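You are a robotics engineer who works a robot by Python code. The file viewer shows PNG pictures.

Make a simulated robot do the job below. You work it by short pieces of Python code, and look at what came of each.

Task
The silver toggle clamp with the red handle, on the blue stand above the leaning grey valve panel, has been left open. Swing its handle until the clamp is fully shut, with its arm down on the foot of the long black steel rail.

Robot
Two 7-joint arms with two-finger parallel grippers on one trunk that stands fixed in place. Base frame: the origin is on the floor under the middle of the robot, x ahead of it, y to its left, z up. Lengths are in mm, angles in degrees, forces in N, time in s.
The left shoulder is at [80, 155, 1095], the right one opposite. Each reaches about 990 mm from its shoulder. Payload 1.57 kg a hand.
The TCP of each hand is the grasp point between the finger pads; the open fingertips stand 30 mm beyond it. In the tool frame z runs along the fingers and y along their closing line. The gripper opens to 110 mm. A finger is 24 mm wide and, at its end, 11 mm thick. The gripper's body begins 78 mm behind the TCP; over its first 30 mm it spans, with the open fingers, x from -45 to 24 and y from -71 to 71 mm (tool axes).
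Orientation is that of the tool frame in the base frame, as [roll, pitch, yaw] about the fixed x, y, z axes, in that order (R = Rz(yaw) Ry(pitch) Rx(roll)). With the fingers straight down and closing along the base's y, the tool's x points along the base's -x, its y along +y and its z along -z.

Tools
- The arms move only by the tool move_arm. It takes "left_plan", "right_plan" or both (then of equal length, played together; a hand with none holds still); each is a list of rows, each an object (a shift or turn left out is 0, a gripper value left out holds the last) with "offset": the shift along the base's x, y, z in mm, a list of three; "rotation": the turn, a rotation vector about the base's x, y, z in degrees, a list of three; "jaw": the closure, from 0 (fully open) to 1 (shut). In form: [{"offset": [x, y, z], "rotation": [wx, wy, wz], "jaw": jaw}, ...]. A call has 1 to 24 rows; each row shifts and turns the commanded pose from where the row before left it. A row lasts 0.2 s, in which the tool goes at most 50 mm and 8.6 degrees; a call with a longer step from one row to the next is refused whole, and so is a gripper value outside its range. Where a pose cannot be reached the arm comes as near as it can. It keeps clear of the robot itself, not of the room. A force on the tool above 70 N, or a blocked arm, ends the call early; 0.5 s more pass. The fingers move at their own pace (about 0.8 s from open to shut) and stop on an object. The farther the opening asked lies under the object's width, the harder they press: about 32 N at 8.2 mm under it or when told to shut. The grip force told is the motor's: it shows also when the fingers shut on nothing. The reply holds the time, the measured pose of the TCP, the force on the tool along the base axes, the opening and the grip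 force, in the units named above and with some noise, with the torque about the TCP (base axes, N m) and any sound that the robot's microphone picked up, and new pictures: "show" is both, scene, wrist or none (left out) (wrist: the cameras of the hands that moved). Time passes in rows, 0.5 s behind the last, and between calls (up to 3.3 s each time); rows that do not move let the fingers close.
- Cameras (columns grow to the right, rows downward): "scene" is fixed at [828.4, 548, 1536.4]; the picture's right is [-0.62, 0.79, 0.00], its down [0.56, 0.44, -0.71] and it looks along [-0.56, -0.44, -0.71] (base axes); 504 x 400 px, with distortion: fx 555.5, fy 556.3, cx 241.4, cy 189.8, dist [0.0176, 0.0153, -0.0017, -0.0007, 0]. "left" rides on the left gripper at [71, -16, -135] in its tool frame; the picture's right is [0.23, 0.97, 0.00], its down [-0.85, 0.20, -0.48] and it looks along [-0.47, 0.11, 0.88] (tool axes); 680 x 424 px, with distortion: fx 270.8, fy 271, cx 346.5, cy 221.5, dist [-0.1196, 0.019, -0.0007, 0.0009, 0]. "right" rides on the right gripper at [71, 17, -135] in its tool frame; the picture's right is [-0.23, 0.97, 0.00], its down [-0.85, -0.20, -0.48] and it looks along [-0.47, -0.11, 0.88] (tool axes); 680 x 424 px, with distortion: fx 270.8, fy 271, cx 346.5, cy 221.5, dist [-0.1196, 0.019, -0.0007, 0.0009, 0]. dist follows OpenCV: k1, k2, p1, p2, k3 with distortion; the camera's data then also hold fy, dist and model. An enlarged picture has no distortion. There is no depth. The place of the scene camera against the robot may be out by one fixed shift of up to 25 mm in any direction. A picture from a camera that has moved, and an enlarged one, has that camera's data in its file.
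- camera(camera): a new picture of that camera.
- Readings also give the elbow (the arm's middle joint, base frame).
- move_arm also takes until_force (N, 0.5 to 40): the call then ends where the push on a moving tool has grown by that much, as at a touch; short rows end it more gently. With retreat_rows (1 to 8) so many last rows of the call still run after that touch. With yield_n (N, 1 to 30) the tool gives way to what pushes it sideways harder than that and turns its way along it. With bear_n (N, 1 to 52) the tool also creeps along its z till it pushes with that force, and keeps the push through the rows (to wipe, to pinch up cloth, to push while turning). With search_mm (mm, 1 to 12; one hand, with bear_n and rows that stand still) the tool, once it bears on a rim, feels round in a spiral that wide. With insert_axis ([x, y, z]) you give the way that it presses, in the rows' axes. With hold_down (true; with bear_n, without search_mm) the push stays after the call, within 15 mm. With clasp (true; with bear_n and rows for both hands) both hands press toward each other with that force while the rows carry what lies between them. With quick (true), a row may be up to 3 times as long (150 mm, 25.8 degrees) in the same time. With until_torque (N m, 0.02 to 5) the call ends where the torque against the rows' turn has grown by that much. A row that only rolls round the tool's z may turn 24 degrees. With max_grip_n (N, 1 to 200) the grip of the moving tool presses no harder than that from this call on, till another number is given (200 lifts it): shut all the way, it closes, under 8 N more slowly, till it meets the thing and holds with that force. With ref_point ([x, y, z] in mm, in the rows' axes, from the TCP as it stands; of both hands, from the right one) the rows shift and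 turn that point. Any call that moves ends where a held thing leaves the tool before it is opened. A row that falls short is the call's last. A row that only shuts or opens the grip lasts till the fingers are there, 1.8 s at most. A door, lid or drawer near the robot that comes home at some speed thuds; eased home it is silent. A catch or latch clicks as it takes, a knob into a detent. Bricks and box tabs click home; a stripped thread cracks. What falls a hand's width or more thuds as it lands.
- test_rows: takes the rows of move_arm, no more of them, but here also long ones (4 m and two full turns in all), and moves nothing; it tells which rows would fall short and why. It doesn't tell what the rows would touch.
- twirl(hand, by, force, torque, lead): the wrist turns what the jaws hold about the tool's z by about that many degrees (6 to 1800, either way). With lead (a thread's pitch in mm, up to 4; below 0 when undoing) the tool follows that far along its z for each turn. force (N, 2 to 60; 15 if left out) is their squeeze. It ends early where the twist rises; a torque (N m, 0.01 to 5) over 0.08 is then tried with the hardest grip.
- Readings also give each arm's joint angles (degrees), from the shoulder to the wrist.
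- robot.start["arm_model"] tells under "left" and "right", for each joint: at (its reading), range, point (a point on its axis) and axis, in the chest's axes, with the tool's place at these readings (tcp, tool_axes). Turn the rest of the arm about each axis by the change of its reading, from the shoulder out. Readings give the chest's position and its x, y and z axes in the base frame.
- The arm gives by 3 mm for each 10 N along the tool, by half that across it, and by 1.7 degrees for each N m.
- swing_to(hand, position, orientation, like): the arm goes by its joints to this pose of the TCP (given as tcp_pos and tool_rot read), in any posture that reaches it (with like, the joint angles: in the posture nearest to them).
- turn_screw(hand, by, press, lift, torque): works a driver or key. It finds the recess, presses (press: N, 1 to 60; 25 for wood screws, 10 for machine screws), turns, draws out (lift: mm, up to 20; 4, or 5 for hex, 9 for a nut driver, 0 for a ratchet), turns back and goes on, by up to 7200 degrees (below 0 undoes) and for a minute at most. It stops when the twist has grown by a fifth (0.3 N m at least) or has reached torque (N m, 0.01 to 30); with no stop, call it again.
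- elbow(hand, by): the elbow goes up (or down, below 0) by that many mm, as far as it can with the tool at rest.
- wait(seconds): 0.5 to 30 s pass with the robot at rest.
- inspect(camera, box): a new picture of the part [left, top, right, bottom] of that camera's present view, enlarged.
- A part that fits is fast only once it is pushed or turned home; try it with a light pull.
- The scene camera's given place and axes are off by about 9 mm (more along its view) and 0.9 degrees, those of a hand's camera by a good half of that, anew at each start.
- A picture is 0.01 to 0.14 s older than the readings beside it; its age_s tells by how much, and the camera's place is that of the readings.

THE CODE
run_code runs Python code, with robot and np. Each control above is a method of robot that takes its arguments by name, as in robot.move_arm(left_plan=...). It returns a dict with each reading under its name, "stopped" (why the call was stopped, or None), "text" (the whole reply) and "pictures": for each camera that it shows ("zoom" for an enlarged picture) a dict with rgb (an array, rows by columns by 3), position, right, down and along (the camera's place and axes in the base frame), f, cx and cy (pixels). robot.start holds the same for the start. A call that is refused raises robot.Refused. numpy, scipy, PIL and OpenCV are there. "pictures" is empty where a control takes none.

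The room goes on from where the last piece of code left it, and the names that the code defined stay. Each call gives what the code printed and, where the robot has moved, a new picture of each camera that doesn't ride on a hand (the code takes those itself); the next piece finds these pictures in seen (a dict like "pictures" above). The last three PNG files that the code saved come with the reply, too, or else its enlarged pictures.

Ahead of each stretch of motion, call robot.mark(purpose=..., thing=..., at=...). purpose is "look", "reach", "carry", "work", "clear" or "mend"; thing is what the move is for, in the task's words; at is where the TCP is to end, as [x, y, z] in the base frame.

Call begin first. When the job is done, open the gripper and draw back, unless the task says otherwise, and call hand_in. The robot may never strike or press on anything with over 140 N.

Request:
begin()

```text
The code runs in /workdir/runs/start0.
t: 0.0
left_tcp_pos: [331.6, 391.7, 1168.7]
left_tool_rot: [-180.0, -0.1, 179.9]
left_contact_force: [-0.2, -0.1, -0.3]
left_torque: [-0.01, 0.01, -0.01]
left_width: 109.9
left_grasp_force: 0.0
left_joint angles: [34.6, -11.4, -1.5, 114.4, -8.1, 71.7, -34.0]
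left_elbow: [50.4, 194.8, 1484.2]
right_tcp_pos: [511.7, 47.0, 1169.6]
right_tool_rot: [-180.0, -0.1, 179.9]
right_contact_force: [0.4, -0.7, -1.1]
right_torque: [-0.01, 0.01, -0.01]
right_width: 109.9
right_grasp_force: 0.0
right_joint angles: [-29.5, 17.5, 0.9, 92.0, -8.5, 75.3, 32.9]
right_elbow: [215.4, -138.8, 1464.3]
chest position: [83.0, 0.5, 1094.5]
chest axes: [[1.0, -0.0004, -0.0023], [0.0004, 1.0, -0.0008], [0.0023, 0.0008, 1.0]]
at 0 s; pictures: scene
```

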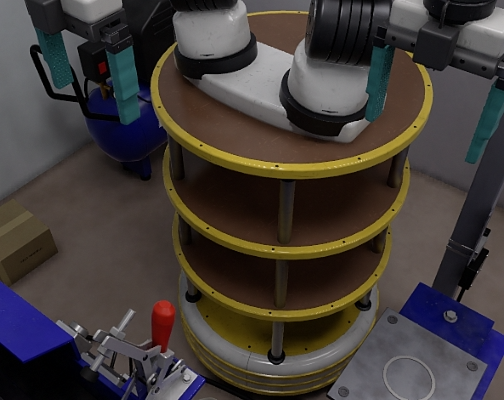

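```python
from PIL import Image
import json
print(robot.start.keys())
print(robot.start['arm_model'])
P={}
for c in ['left','right','scene']:
    r=robot.camera(camera=c); p=r['pictures'][c]; P[c]=p
    print(c,{k:v for k,v in p.items() if k!='rgb'})
    if c!='scene': Image.fromarray(p['rgb']).resize((1360,848),Image.LANCZOS).save(c+'.png')
r=robot.inspect(camera='scene',box=[40,270,220,400]); z=r['pictures']['zoom']; Image.fromarray(z['rgb']).save('z.png'); Z0=z
print({k:v for k,v in z.items() if k!='rgb'}, z['rgb'].shape)
```

```text
dict_keys(['stopped', 'text', 't', 'left_tcp_pos', 'left_tool_rot', 'left_contact_force', 'left_torque', 'left_width', 'left_grasp_force', 'left_joint angles', 'left_elbow', 'right_tcp_pos', 'right_tool_rot', 'right_contact_force', 'right_torque', 'right_width', 'right_grasp_force', 'right_joint angles', 'right_elbow', 'chest position', 'chest axes', 'pictures', 'arm_model'])
{'left': {'at': [34.58, -11.4, -1.55, 114.4, -8.08, 71.67, -33.95], 'range': [[-129.0, 129.0], [-84.0, 118.0], [-147.0, 147.0], [2.0, 147.0], [-164.0, 164.0], [-115.0, 115.0], [-172.0, 172.0]], 'point': [[-2.2, 130.4, -147.7], [-2.5, 154.2, 0.4], [-21.9, 159.4, 116.3], [-36.7, 194.9, 390.9], [57.9, 265.1, 392.5], [244.4, 390.4, 318.9], [244.7, 390.5, 248.9]], 'axis': [[-0.0022, 0.1586, 0.9873], [-0.5672, 0.813, -0.1318], [0.1649, -0.0447, -0.9853], [-0.5888, 0.797, -0.1347], [-0.7887, -0.5301, 0.3113], [-0.5581, 0.8297, -0.0012], [-0.0036, -0.0009, 1.0]], 'slides': [False, False, False, False, False, False, False], 'tcp': [245.3, 390.6, 75.9], 'tool_axes': [[-1.0, 0.0005, -0.0036], [0.0005, 1.0, 0.0009], [0.0036, 0.0009, -1.0]]}, 'right': {'at': [-29.48, 17.46, 0.94, 92.01, -8.5, 75.28, 32.92], 'range': [[-129.0, 129.0], [-84.0, 118.0], [-147.0, 147.0], [2.0, 147.0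], [-164.0, 164.0], [-115.0, 115.0], [-172.0, 172.0]], 'point': [[-2.2, -131.8, -147.9], [-2.5, -155.8, 0.2], [28.0, -156.7, 113.8], [130.8, -138.3, 370.6], [232.4, -79.4, 379.6], [424.6, 44.9, 320.4], [424.9, 45.0, 250.4]], 'axis': [[0.0022, 0.1601, -0.9871], [-0.4925, 0.8593, 0.1382], [0.259, -0.0069, 0.9658], [-0.5061, 0.8507, 0.1418], [0.813, 0.5255, -0.2507], [-0.5431, 0.8397, -0.0013], [0.0036, 0.0008, -1.0]], 'slides': [False, False, False, False, False, False, False], 'tcp': [425.5, 45.1, 77.4], 'tool_axes': [[-1.0, 0.0005, -0.0036], [0.0004, 1.0, 0.0008], [0.0036, 0.0008, -1.0]]}}
left {'position': array([ 261.5,  377.3, 1304.9]), 'right': array([-2.253e-01,  9.743e-01, -1.000e-04]), 'down': array([0.8561, 0.198 , 0.4775]), 'along': array([ 0.4652,  0.1075, -0.8786]), 'f': 270.8, 'cx': 346.5, 'cy': 221.5, 'fy': 271.0, 'dist': array([-0.1196,  0.019 , -0.0007,  0.0009,  0.    ]), 'model': 'radial', 'age_s': 0.032}
right {'position': array([ 438.8,   62.7, 1305.4]), 'right': array([2.273e-01, 9.738e-01, 4.000e-04]), 'down': array([ 0.8554, -0.1999,  0.478 ]), 'along': array([ 0.4655, -0.1083, -0.8784]), 'f': 270.8, 'cx': 346.5, 'cy': 221.5, 'fy': 271.0, 'dist': array([-0.1196,  0.019 , -0.0007,  0.0009,  0.    ]), 'model': 'radial', 'age_s': 0.039}
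scene {'position': array([ 828.4,  548. , 1536.4]), 'right': array([-0.6158,  0.7879,  0.    ]), 'down': array([ 0.5574,  0.4356, -0.7068]), 'along': array([-0.5569, -0.4352, -0.7074]), 'f': 555.5, 'cx': 241.4, 'cy': 189.8, 'fy': 556.3, 'dist': array([ 0.0176,  0.0153, -0.0017, -0.0007,  0.    ]), 'model': 'radial', 'age_s': 0.018}
{'position': array([ 828.4,  548. , 1536.4]), 'right': array([-0.6158,  0.7879,  0.    ]), 'down': array([ 0.5574,  0.4356, -0.7068]), 'along': array([-0.5569, -0.4352, -0.7074]), 'f': 1559.8, 'cx': 563.6, 'cy': -195.0, 'age_s': 0.018} (396, 504, 3)
at 0 s; pictures: left.png, right.png, z.png
```

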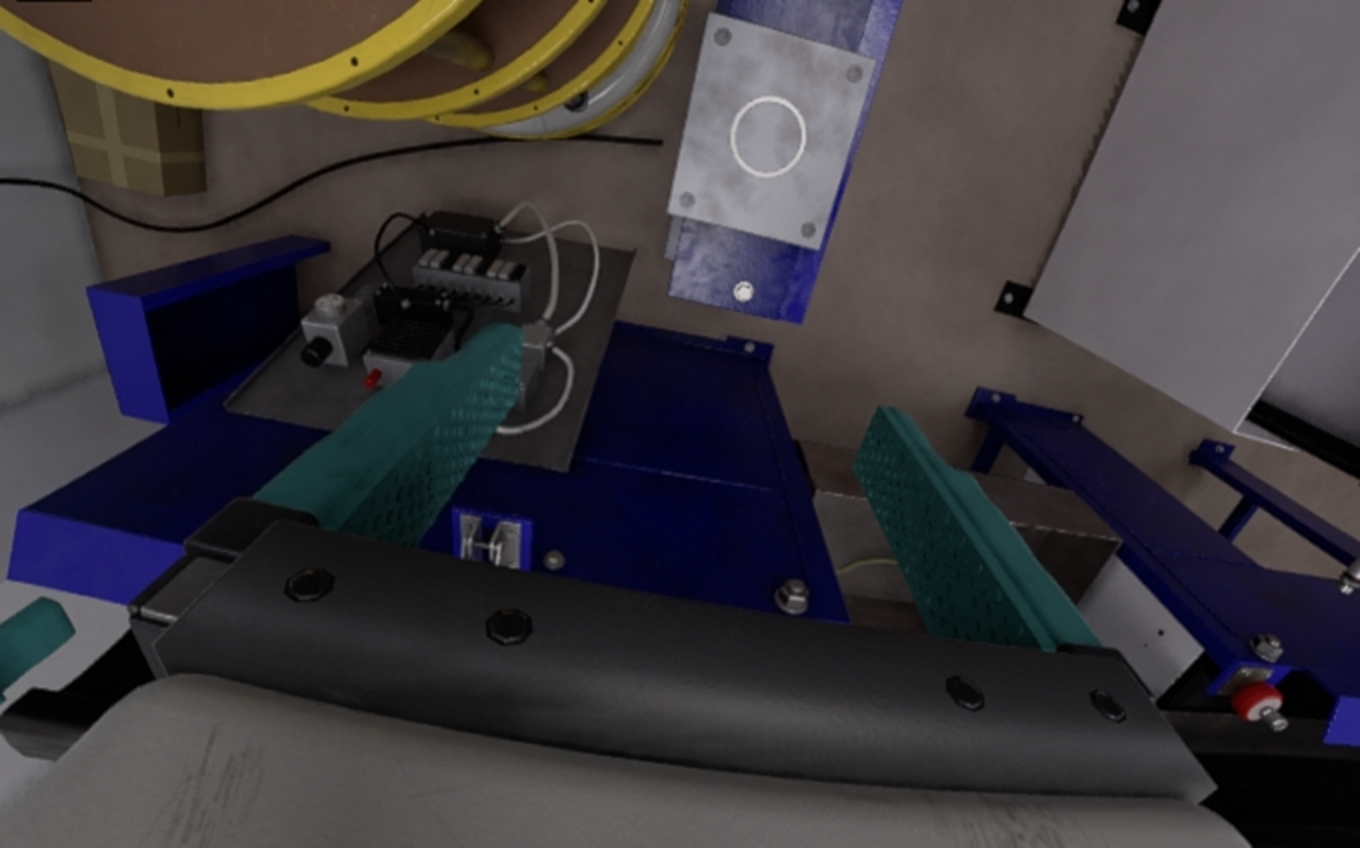

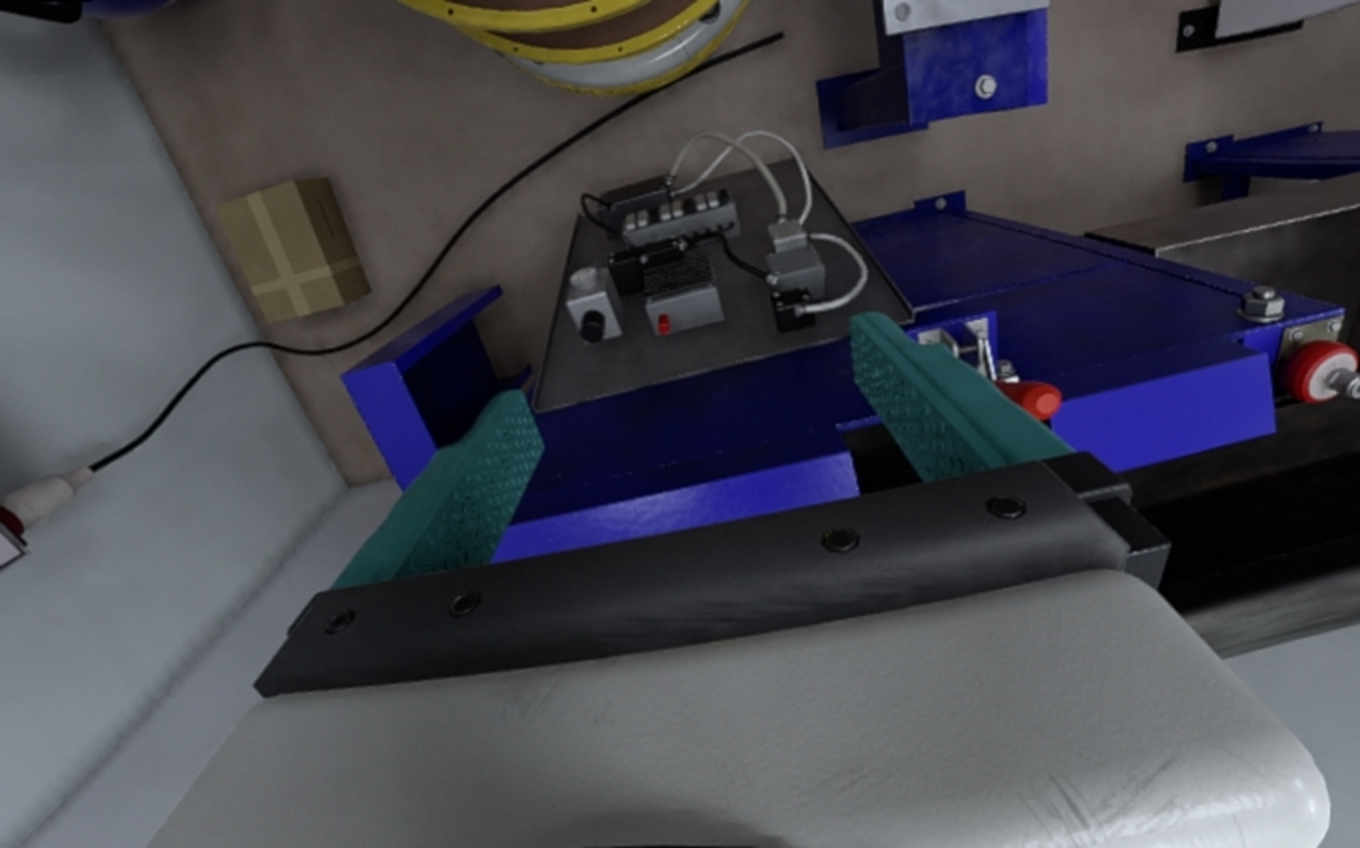

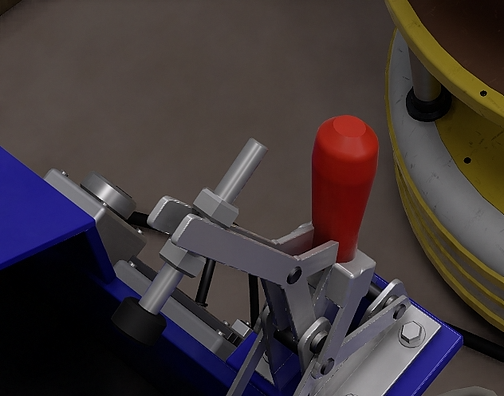

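```python
def zoom(c,box,name,scale=2):
    r=robot.inspect(camera=c,box=box); z=r['pictures']['zoom']
    im=Image.fromarray(z['rgb']); im=im.resize((im.width*scale,im.height*scale),Image.LANCZOS); im.save(name)
    print(name,{k:v for k,v in z.items() if k!='rgb'}, z['rgb'].shape)
    return z
Zs=zoom('scene',[110,290,220,400],'zs.png')
Zr=zoom('right',[440,140,560,230],'zr.png')
Zl=zoom('left',[205,240,295,300],'zl.png')
```

```text
zs.png {'position': array([ 828.4,  548. , 1536.4]), 'right': array([-0.6158,  0.7879,  0.    ]), 'down': array([ 0.5574,  0.4356, -0.7068]), 'along': array([-0.5569, -0.4352, -0.7074]), 'f': 2002.7, 'cx': 526.7, 'cy': -360.5, 'age_s': 0.018} (396, 504, 3)
zr.png {'position': array([ 438.8,   62.7, 1305.4]), 'right': array([2.273e-01, 9.738e-01, 4.000e-04]), 'down': array([ 0.8554, -0.1999,  0.478 ]), 'along': array([ 0.4655, -0.1083, -0.8784]), 'f': 1166.9, 'cx': -366.9, 'cy': 382.9, 'age_s': 0.039} (423, 680, 3)
zl.png {'position': array([ 261.5,  377.3, 1304.9]), 'right': array([-2.253e-01,  9.743e-01, -1.000e-04]), 'down': array([0.8561, 0.198 , 0.4775]), 'along': array([ 0.4652,  0.1075, -0.8786]), 'f': 1801.3, 'cx': 1005.5, 'cy': -124.1, 'age_s': 0.032} (423, 680, 3)
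at 0 s; pictures: zs.png, zr.png, zl.png
```

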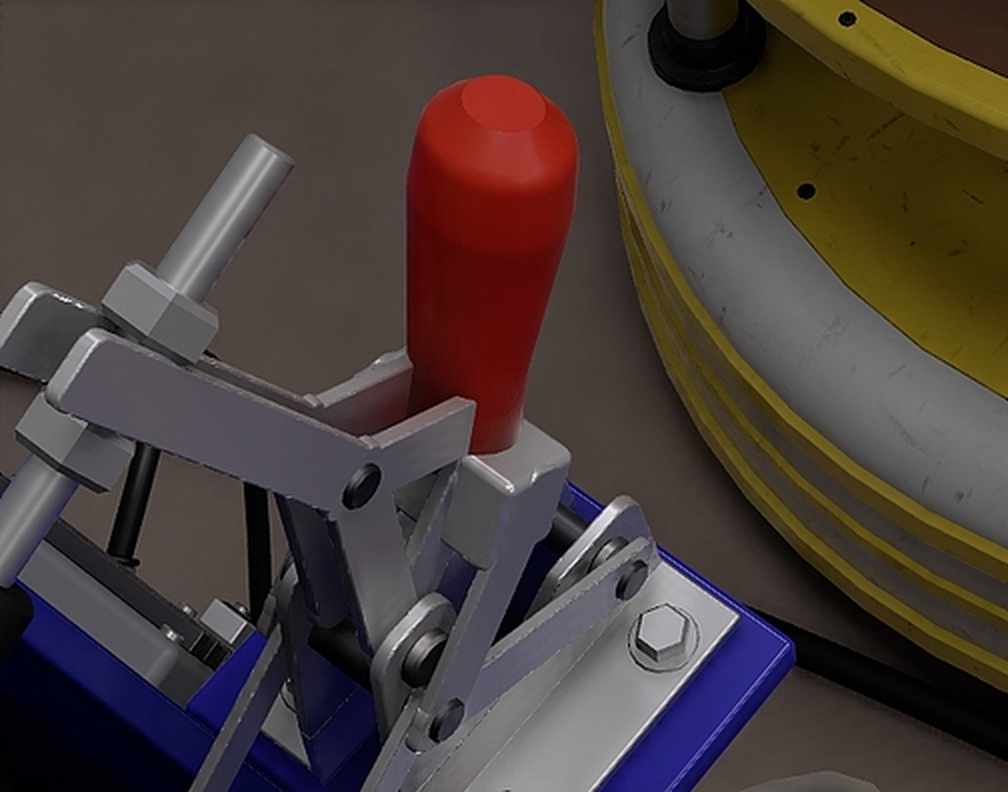

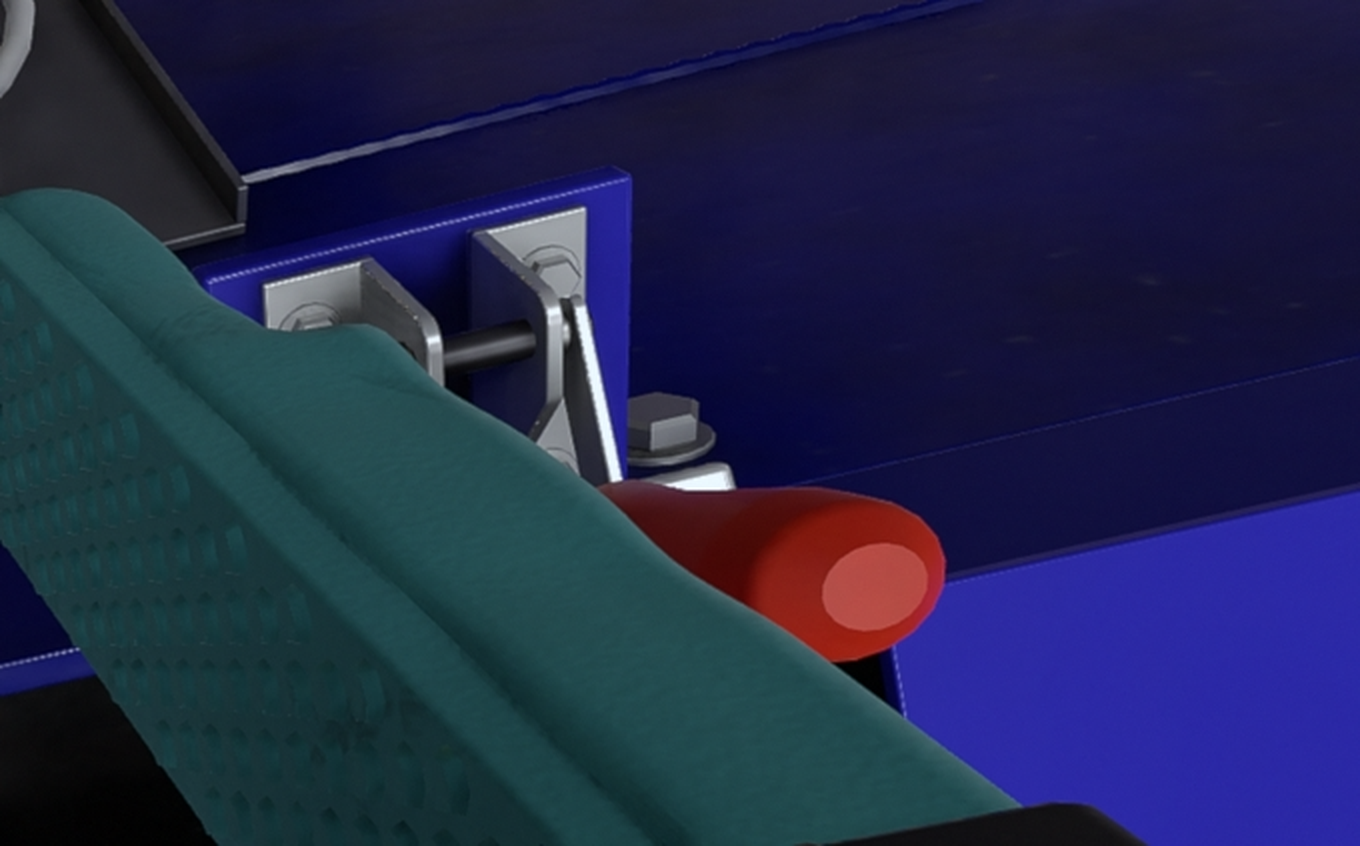

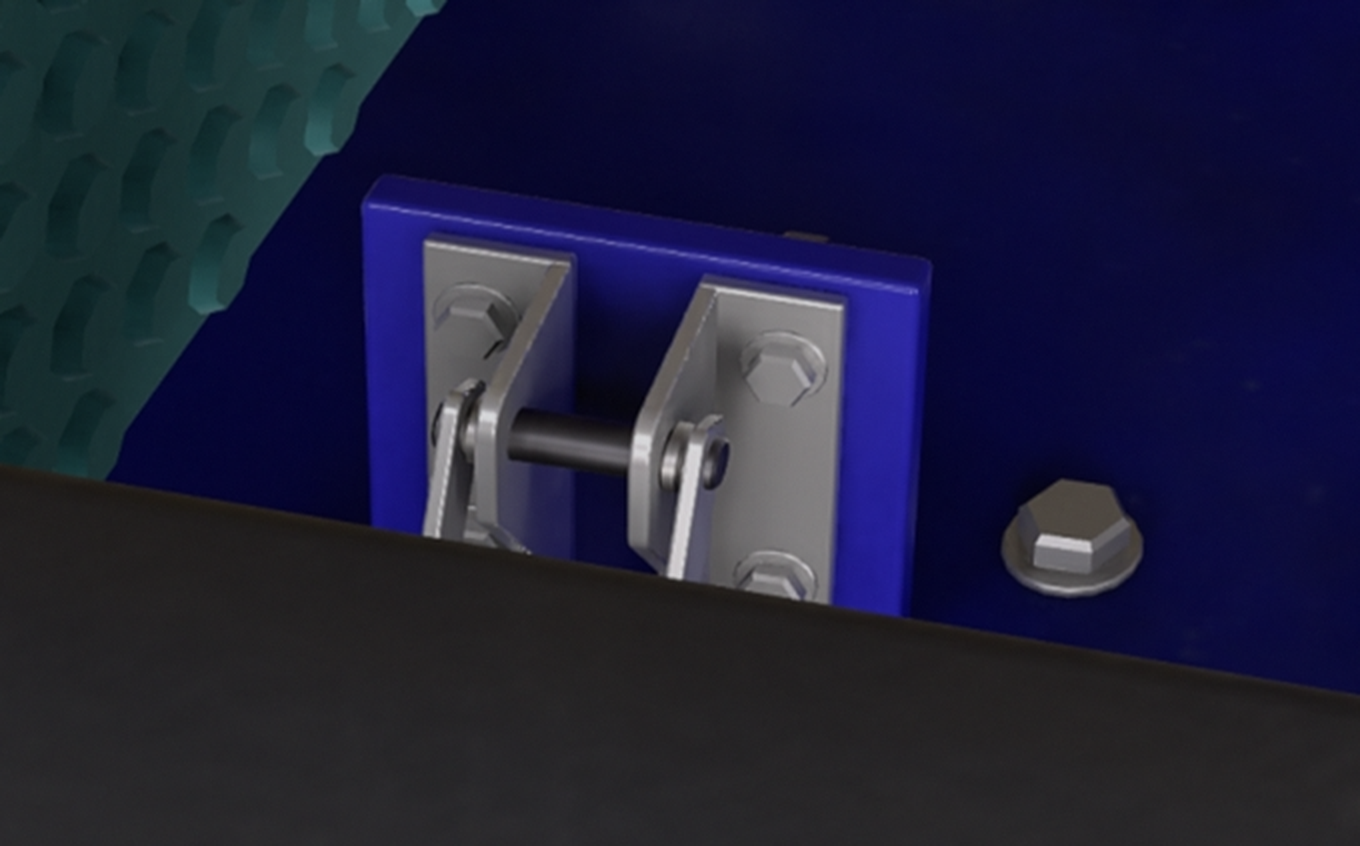

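```python
import cv2
np.set_printoptions(precision=1,suppress=True)
def ray(p,u,v,s=2):
    u=(u+0.5)/s-0.5; v=(v+0.5)/s-0.5
    if 'dist' in p:
        K=np.array([[p['f'],0,p['cx']],[0,p['fy'],p['cy']],[0,0,1.]])
        x,y=cv2.undistortPoints(np.array([[[u,v]]],float),K,np.array(p['dist']))[0,0]
    else: x=(u-p['cx'])/p['f']; y=(v-p['cy'])/p['f']
    d=p['along']+x*p['right']+y*p['down']; return np.array(p['position'],float), d/np.linalg.norm(d)
def tri(*rs):
    A=np.zeros((3,3));b=np.zeros(3)
    for o,d in rs:
        M=np.eye(3)-np.outer(d,d);A+=M;b+=M@o
    X=np.linalg.solve(A,b)
    return X,[round(float(np.linalg.norm(np.cross(X-o,d))),1) for o,d in rs]
def proj(p,X,s=2):
    d=np.array(X)-p['position']; x=d@p['right']/(d@p['along']); y=d@p['down']/(d@p['along'])
    if 'dist' in p:
        k1,k2,p1,p2,k3=p['dist']; r2=x*x+y*y; k=1+k1*r2+k2*r2*r2
        x,y=x*k+2*p1*x*y+p2*(r2+2*x*x), y*k+p1*(r2+2*y*y)+2*p2*x*y
    return (np.array([p['cx']+p['f']*x,p['cy']+p.get('fy',p['f'])*y])+0.5)*s-0.5
print('top',tri(ray(Zs,503,103),ray(Zr,875,587)))
for n,a,b,c in [('corner',(740,617),(585,209),(843,305)),('blue',(793,645),(628,178),(918,292)),('bolt',(661,628),(558,272),(778,383))]:
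    print(n,tri(ray(Zs,*a),ray(Zr,*b),ray(Zl,*c)),tri(ray(Zr,*b),ray(Zl,*c)))
print('corner2',tri(ray(Zr,264,287),ray(Zl,425,241)))
print('blue2',tri(ray(Zr,207,281),ray(Zl,365,204)))
print('pin',tri(ray(Zs,632,580),ray(Zl,717,462)))
Zs2=zoom('scene',[50,300,160,400],'zs2.png')
Zs3=zoom('scene',[125,340,205,400],'zs3.png')
Zs4=zoom('scene',[0,250,190,400],'zs4.png')
```

```text
top (array([ 613.3,  258.5, 1005.7]), [10.1, 10.1])
corner (array([608.7, 287.1, 873.3]), [15.4, 10.1, 9.8]) (array([613.8, 279.9, 873.2]), [5.7, 5.7])
blue (array([606.1, 296.7, 870.1]), [15.4, 10.5, 10.0]) (array([611.4, 289.6, 869.7]), [6.1, 6.1])
bolt (array([619.5, 279.9, 878.6]), [14.5, 10.0, 10.6]) (array([623.3, 272.8, 880.2]), [6.8, 6.8])
corner2 (array([614.6, 220. , 875. ]), [5.6, 5.6])
blue2 (array([612. , 210.3, 872.5]), [5.6, 5.6])
pin (array([619.5, 284.4, 907.4]), [10.0, 10.0])
zs2.png {'position': array([ 828.4,  548. , 1536.4]), 'right': array([-0.6,  0.8,  0. ]), 'down': array([ 0.6,  0.4, -0.7]), 'along': array([-0.6, -0.4, -0.7]), 'f': 2203.6, 'cx': 791.2, 'cy': -436.0, 'age_s': 0.018} (396, 504, 3)
zs3.png {'position': array([ 828.4,  548. , 1536.4]), 'right': array([-0.6,  0.8,  0. ]), 'down': array([ 0.6,  0.4, -0.7]), 'along': array([-0.6, -0.4, -0.7]), 'f': 3505.4, 'cx': 732.9, 'cy': -931.5, 'age_s': 0.018} (396, 504, 3)
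zs4.png {'position': array([ 828.4,  548. , 1536.4]), 'right': array([-0.6,  0.8,  0. ]), 'down': array([ 0.6,  0.4, -0.7]), 'along': array([-0.6, -0.4, -0.7]), 'f': 1468.3, 'cx': 637.2, 'cy': -158.8, 'age_s': 0.018} (396, 504, 3)
at 0 s; pictures: zs2.png, zs3.png, zs4.png
```

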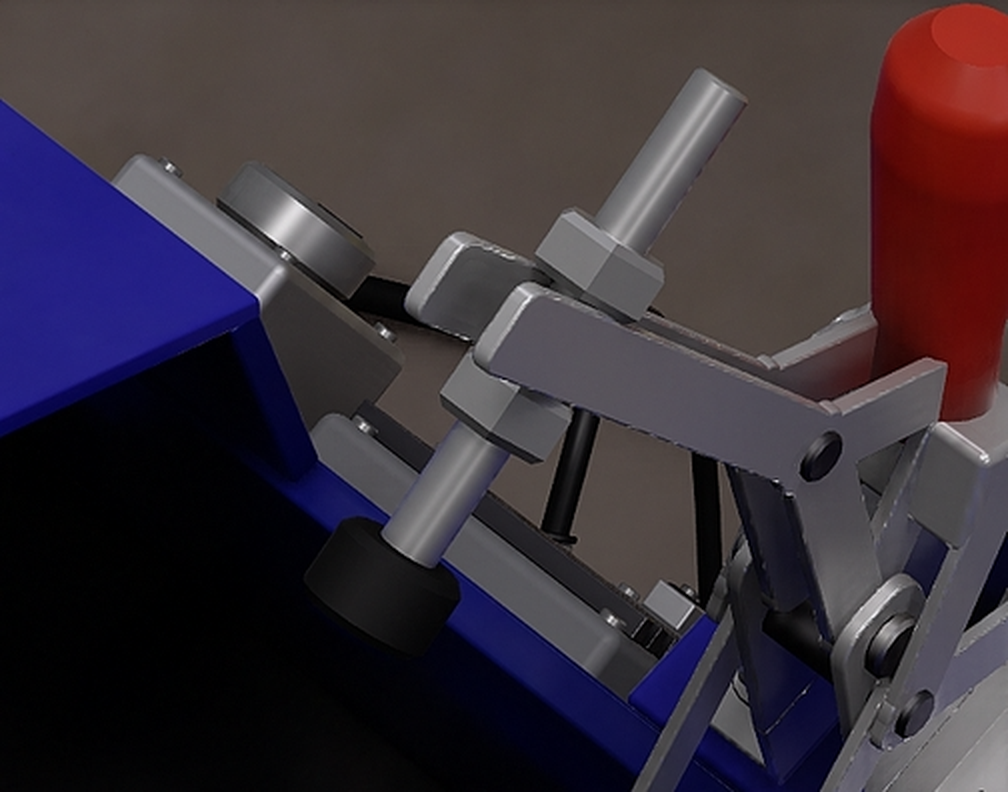

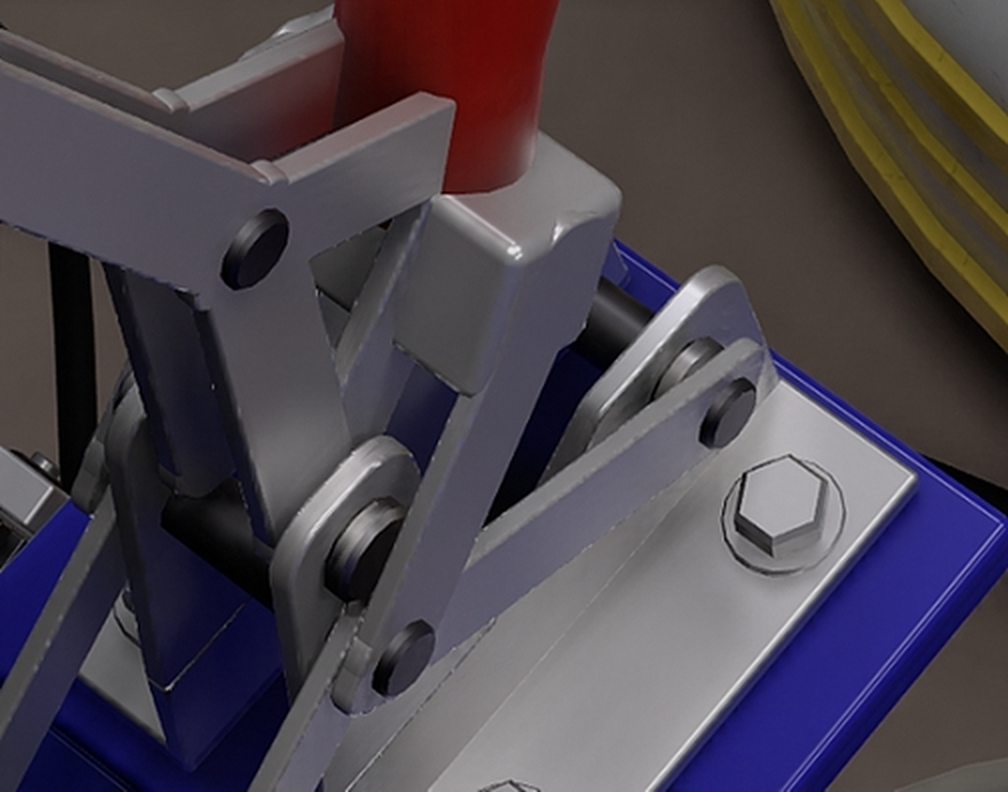

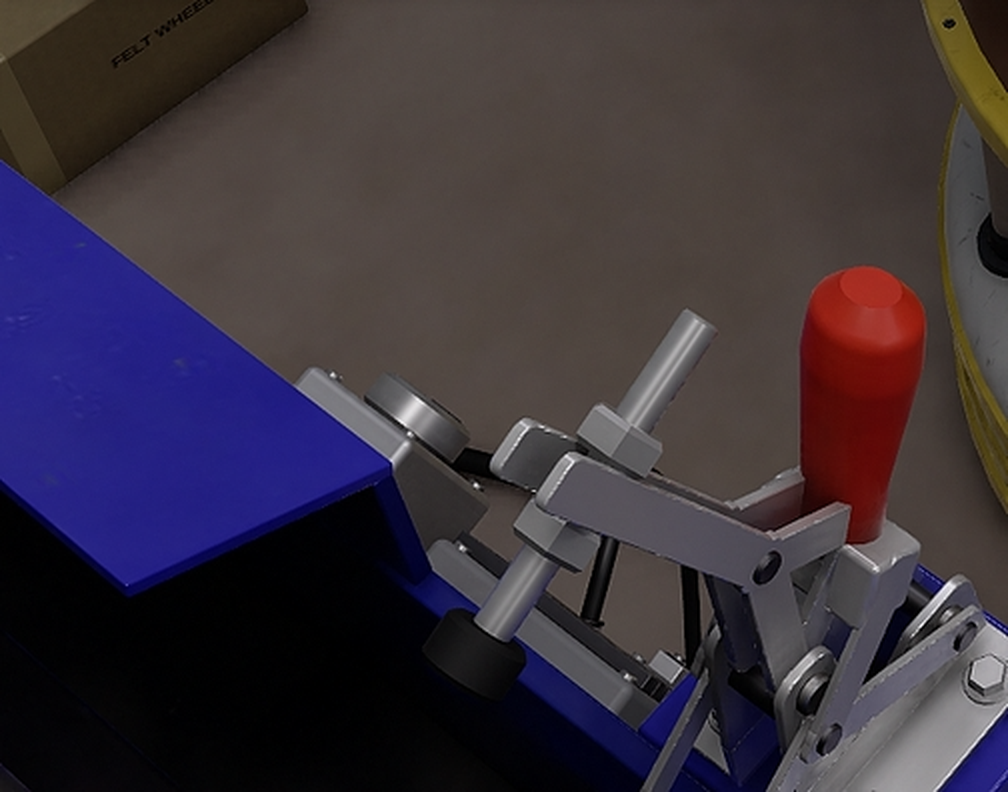

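```python
F1=zoom('scene',[30,40,150,135],'f1.png')
F2=zoom('scene',[355,70,504,175],'f2.png')
F3=zoom('scene',[320,270,504,400],'f3.png')
```

```text
f1.png {'position': array([ 828.4,  548. , 1536.4]), 'right': array([-0.6,  0.8,  0. ]), 'down': array([ 0.6,  0.4, -0.7]), 'along': array([-0.6, -0.4, -0.7]), 'f': 2320.0, 'cx': 881.7, 'cy': 622.4, 'age_s': 0.018} (396, 504, 3)
f2.png {'position': array([ 828.4,  548. , 1536.4]), 'right': array([-0.6,  0.8,  0. ]), 'down': array([ 0.6,  0.4, -0.7]), 'along': array([-0.6, -0.4, -0.7]), 'f': 1887.9, 'cx': -385.4, 'cy': 425.0, 'age_s': 0.018} (396, 504, 3)
f3.png {'position': array([ 828.4,  548. , 1536.4]), 'right': array([-0.6,  0.8,  0. ]), 'down': array([ 0.6,  0.4, -0.7]), 'along': array([-0.6, -0.4, -0.7]), 'f': 1528.7, 'cx': -216.1, 'cy': -183.2, 'age_s': 0.018} (396, 504, 3)
at 0 s; pictures: f1.png, f2.png, f3.png
```

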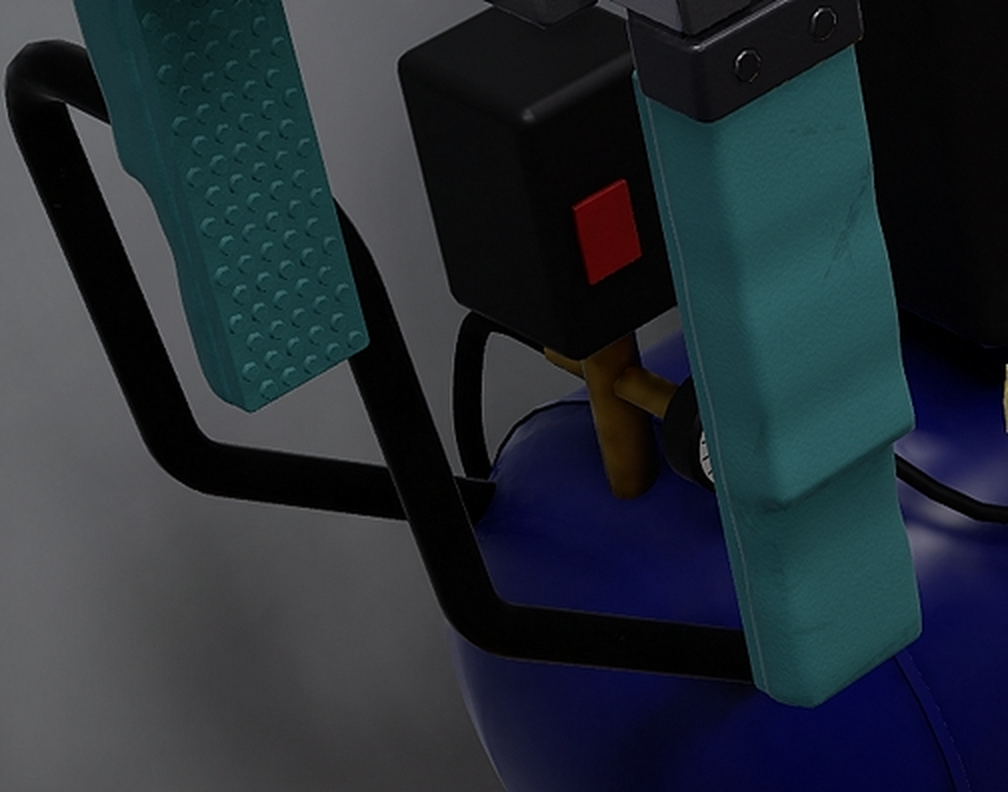

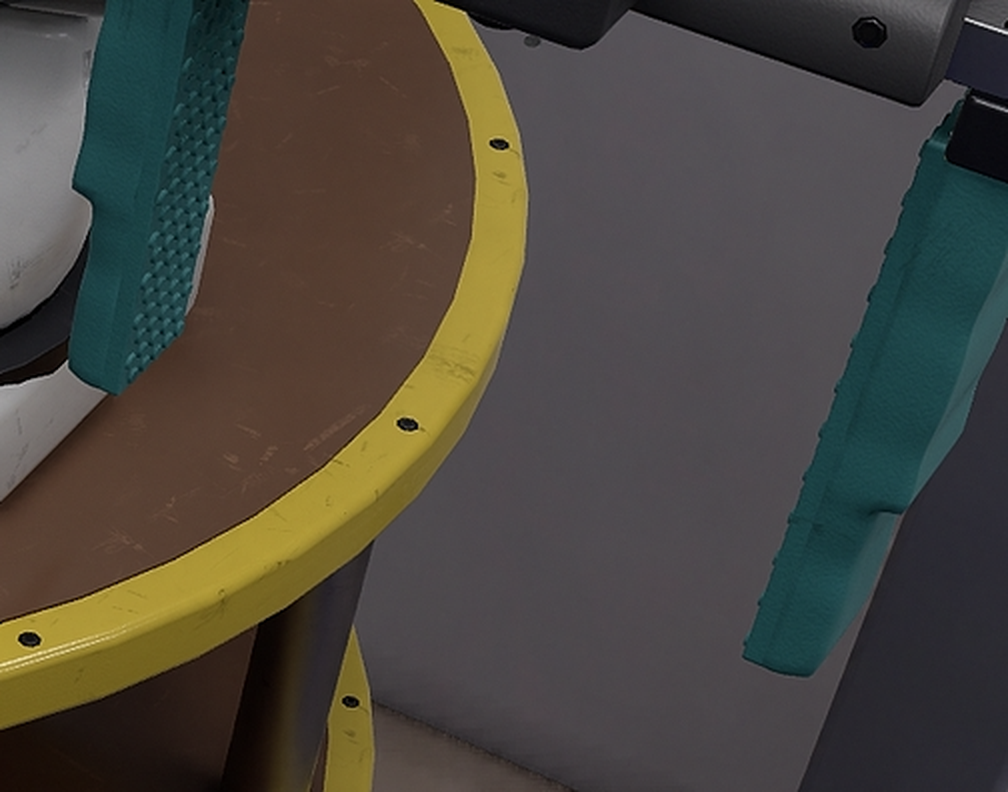

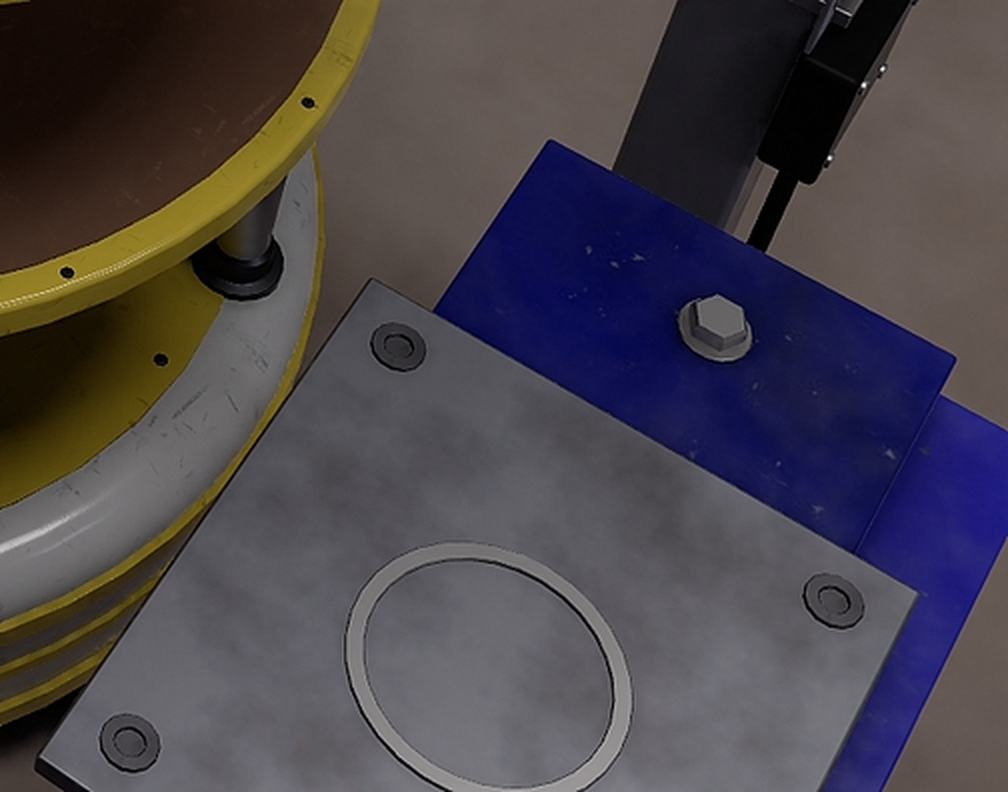

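```python
F4=zoom('left',[220,140,480,260],'f4.png')
F5=zoom('right',[220,130,480,250],'f5.png')
F6=zoom('left',[300,0,480,180],'f6.png')
```

```text
f4.png {'position': array([ 261.5,  377.3, 1304.9]), 'right': array([-0.2,  1. , -0. ]), 'down': array([0.9, 0.2, 0.5]), 'along': array([ 0.5,  0.1, -0.9]), 'f': 680.8, 'cx': 330.8, 'cy': 268.1, 'age_s': 0.032} (423, 680, 3)
f5.png {'position': array([ 438.8,   62.7, 1305.4]), 'right': array([0.2, 1. , 0. ]), 'down': array([ 0.9, -0.2,  0.5]), 'along': array([ 0.5, -0.1, -0.9]), 'f': 678.8, 'cx': 330.8, 'cy': 294.2, 'age_s': 0.039} (423, 680, 3)
f6.png {'position': array([ 261.5,  377.3, 1304.9]), 'right': array([-0.2,  1. , -0. ]), 'down': array([0.9, 0.2, 0.5]), 'along': array([ 0.5,  0.1, -0.9]), 'f': 554.7, 'cx': 238.9, 'cy': 508.7, 'age_s': 0.032} (423, 680, 3)
at 0 s; pictures: f4.png, f5.png, f6.png
```

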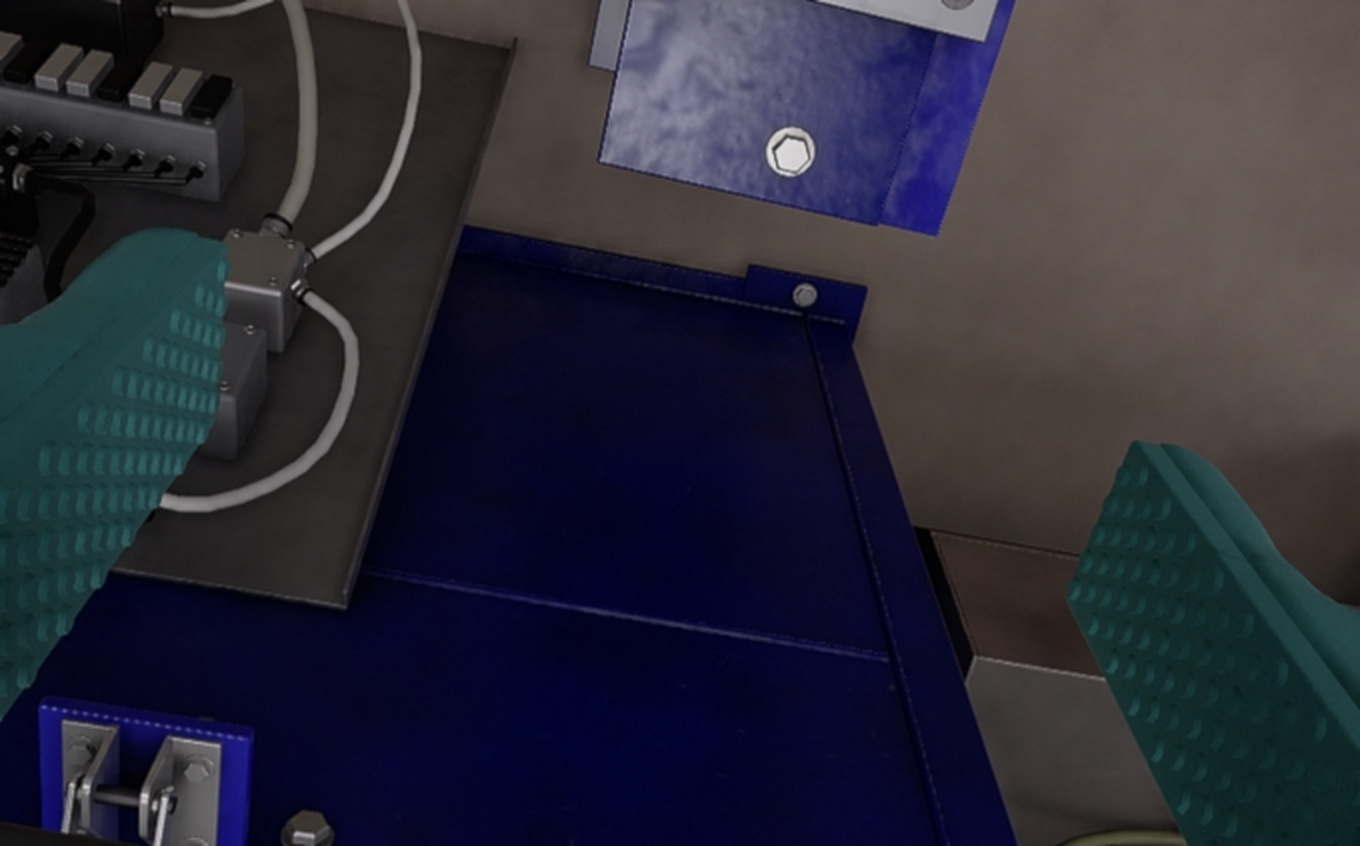

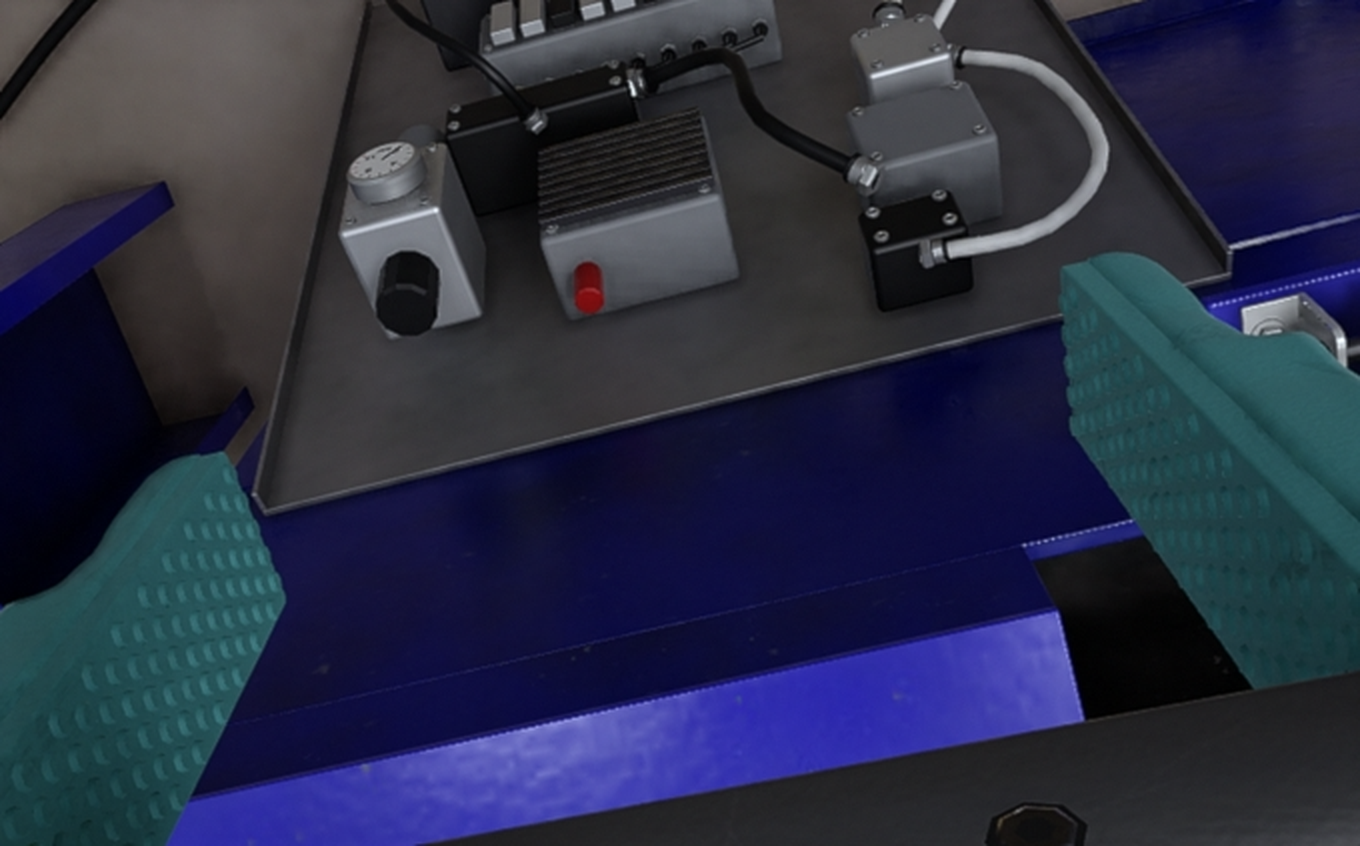

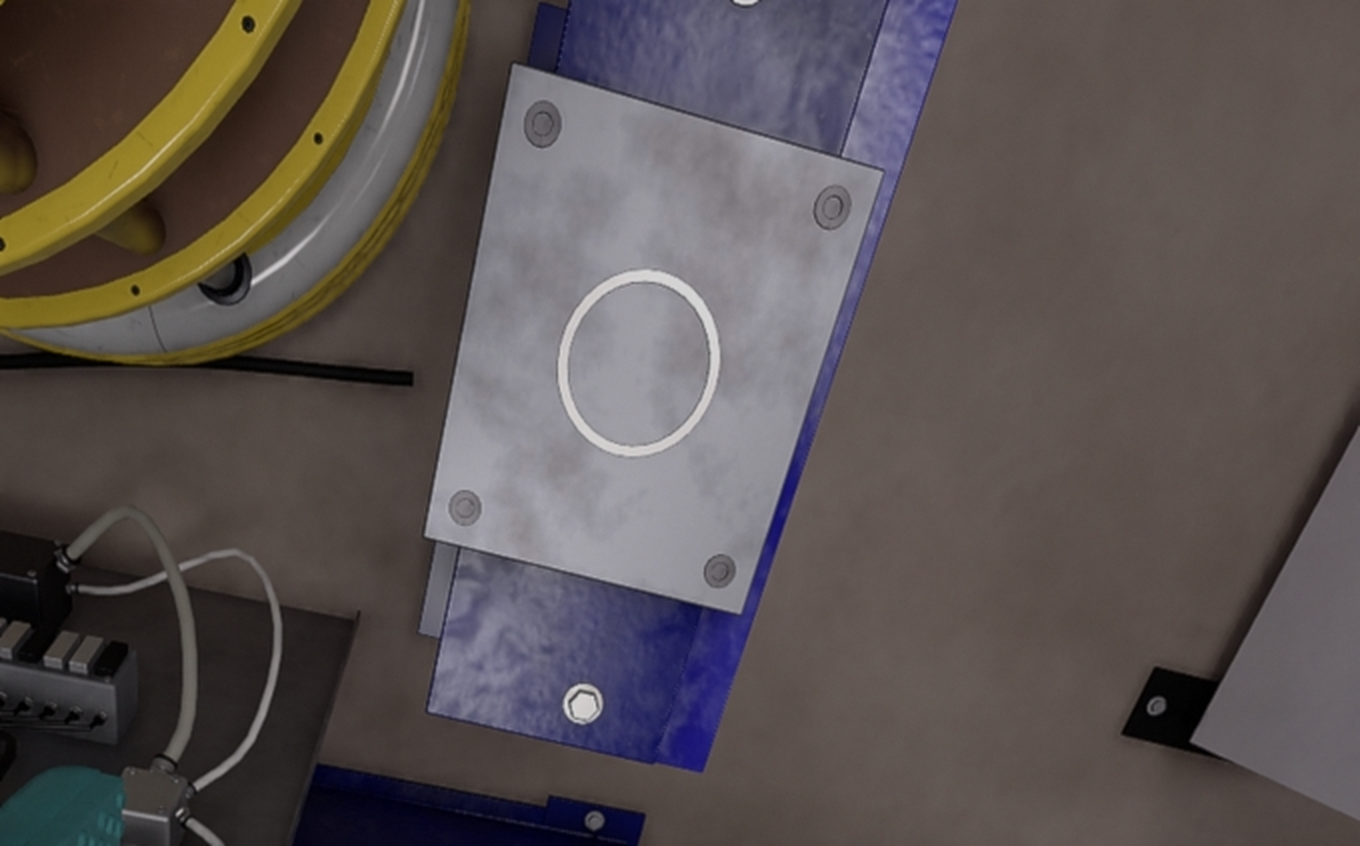

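```python
from scipy.spatial.transform import Rotation as Rot
from scipy.optimize import least_squares
S=robot.start
def Rm(e): return Rot.from_euler('xyz',e,degrees=True).as_matrix()
def tp(h,v,st=S): return np.array(st[h+'_tcp_pos'])+Rm(st[h+'_tool_rot'])@np.array(v,float)
def corr(p,c):
    Rc=np.stack([p['right'],p['down'],p['along']],1)
    Rn=Rc@Rot.from_rotvec(np.radians(c[:3])).as_matrix()
    q={k:v for k,v in p.items()}
    q['right'],q['down'],q['along']=Rn[:,0],Rn[:,1],Rn[:,2]; q['position']=np.array(p['position'])+Rc@c[3:]
    return q
known=[('scene',F1,(251,411),'right',(-1,-1)),('scene',F1,(369,345),'right',(1,-1)),('scene',F1,(753,686),'right',(-1,1)),
('scene',F2,(122,394),'left',(-1,-1)),('scene',F2,(184,335),'left',(1,-1)),('scene',F2,(743,657),'left',(-1,1)),
('left',F4,(1135,442),'left',(1,1)),('left',F4,(1067,598),'left',(-1,1)),('left',F4,(224,243),'left',(1,-1)),('left',F4,(217,412),'left',(-1,-1)),
('right',F5,(1061,267),'right',(1,1)),('right',F5,(1072,432),'right',(-1,1)),('right',F5,(224,452),'right',(1,-1)),('right',F5,(285,602),'right',(-1,-1))]
PR=P['right'];PL=P['left']
pts={'top':[('scene',Zs,(503,103)),('right',Zr,(875,587))],
'corner':[('scene',Zs,(740,617)),('right',Zr,(585,209)),('left',Zl,(843,305))],
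'blue':[('scene',Zs,(793,645)),('right',Zr,(628,178)),('left',Zl,(918,292))],
'bolt':[('scene',Zs,(661,628)),('right',Zr,(558,272)),('left',Zl,(778,383))],
'corner2':[('right',Zr,(264,287)),('left',Zl,(425,241))],
'blue2':[('right',Zr,(207,281)),('left',Zl,(365,204))],
'pinD':[('scene',Zs,(632,580)),('left',Zl,(717,462))],
's1':[('scene',F3,(398,346)),('left',F6,(542,124))],
's2':[('scene',F3,(834,601)),('left',F6,(832,207))],
's3':[('scene',F3,(129,742)),('left',F6,(465,508)),('right',PR,(903,11))],
'b1':[('left',F4,(791,153)),('right',PR,(986,87))],
'fb1':[('left',F4,(805,295)),('right',PR,(940,204))],
'fb2':[('left',F6,(1156,706)),('right',PR,(1187,31))],
'pc':[('left',F4,(345,606)),('right',F5,(1228,274))]}
cams=['scene','left','right']
def BA(pts,known):
    names=list(pts)
    X0=np.array([tri(*[ray(p,*uv) for c,p,uv in pts[n]])[0] for n in names])
    def res(x):
        C={c:x[6*i:6*i+6] for i,c in enumerate(cams)}; g=x[18:21]; X=x[21:].reshape(-1,3); r=[]
        for c,p,uv,h,(a,b) in known:
            Y=tp(h,[a*(12+g[0]),b*(55+g[1]),30+g[2]]); d=np.linalg.norm(Y-p['position'])
            r+=list((proj(corr(p,C[c]),Y)-uv)/np.hypot(2,(0.7 if c=='scene' else 0.4)*2*p['f']/d))
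        for n,Y in zip(names,X):
            for c,p,uv in pts[n]: r+=list((proj(corr(p,C[c]),Y)-uv)/np.hypot(1.2,0.001*2*p['f']))
        r+=list(C['scene'][:3]/0.7)+list(C['scene'][3:]/13)
        for c in cams[1:]: r+=list(C[c][:3]/0.4)+list(C[c][3:]/3.5)
        r+=list(g/0.8)
        return np.array(r)
    s=least_squares(res,np.r_[np.zeros(21),X0.ravel()])
    x=s.x; print('cost',s.cost,len(s.fun),'g',x[18:21],'max',np.abs(s.fun).max())
    return {c:x[6*i:6*i+6] for i,c in enumerate(cams)},dict(zip(names,x[21:].reshape(-1,3)))
C,X=BA(pts,known)
np.set_printoptions(precision=2,suppress=True)
print(C)
for n in X: print(n,X[n])
```

```text
cost 21.783458293168763 113 g [-0.6  0.8 -0.4] max 3.2140796449970446
{'scene': array([  0.64,  -0.48,   0.27, -16.11,   2.63,  -6.32]), 'left': array([-0.07, -0.29,  0.01, -2.52, -3.28, 11.25]), 'right': array([-0.06,  0.27, -0.07,  2.25,  5.69, -0.95])}
top [ 621.73  250.52 1016.99]
corner [614.02 280.15 875.42]
blue [611.32 289.68 872.22]
bolt [624.56 273.19 880.71]
corner2 [616.07 221.   875.24]
blue2 [613.59 211.43 872.43]
pinD [627.38 269.66 896.99]
s1 [112.57 375.12 475.37]
s2 [111.9  554.87 474.33]
s3 [321.82 375.7  475.65]
b1 [432.55 489.58 463.87]
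fb1 [655.34 602.93   4.19]
fb2 [ 380.14 1192.46    3.3 ]
pc [680.32 291.29 663.95]
at 0 s; pictures: none, as the robot has not moved
```

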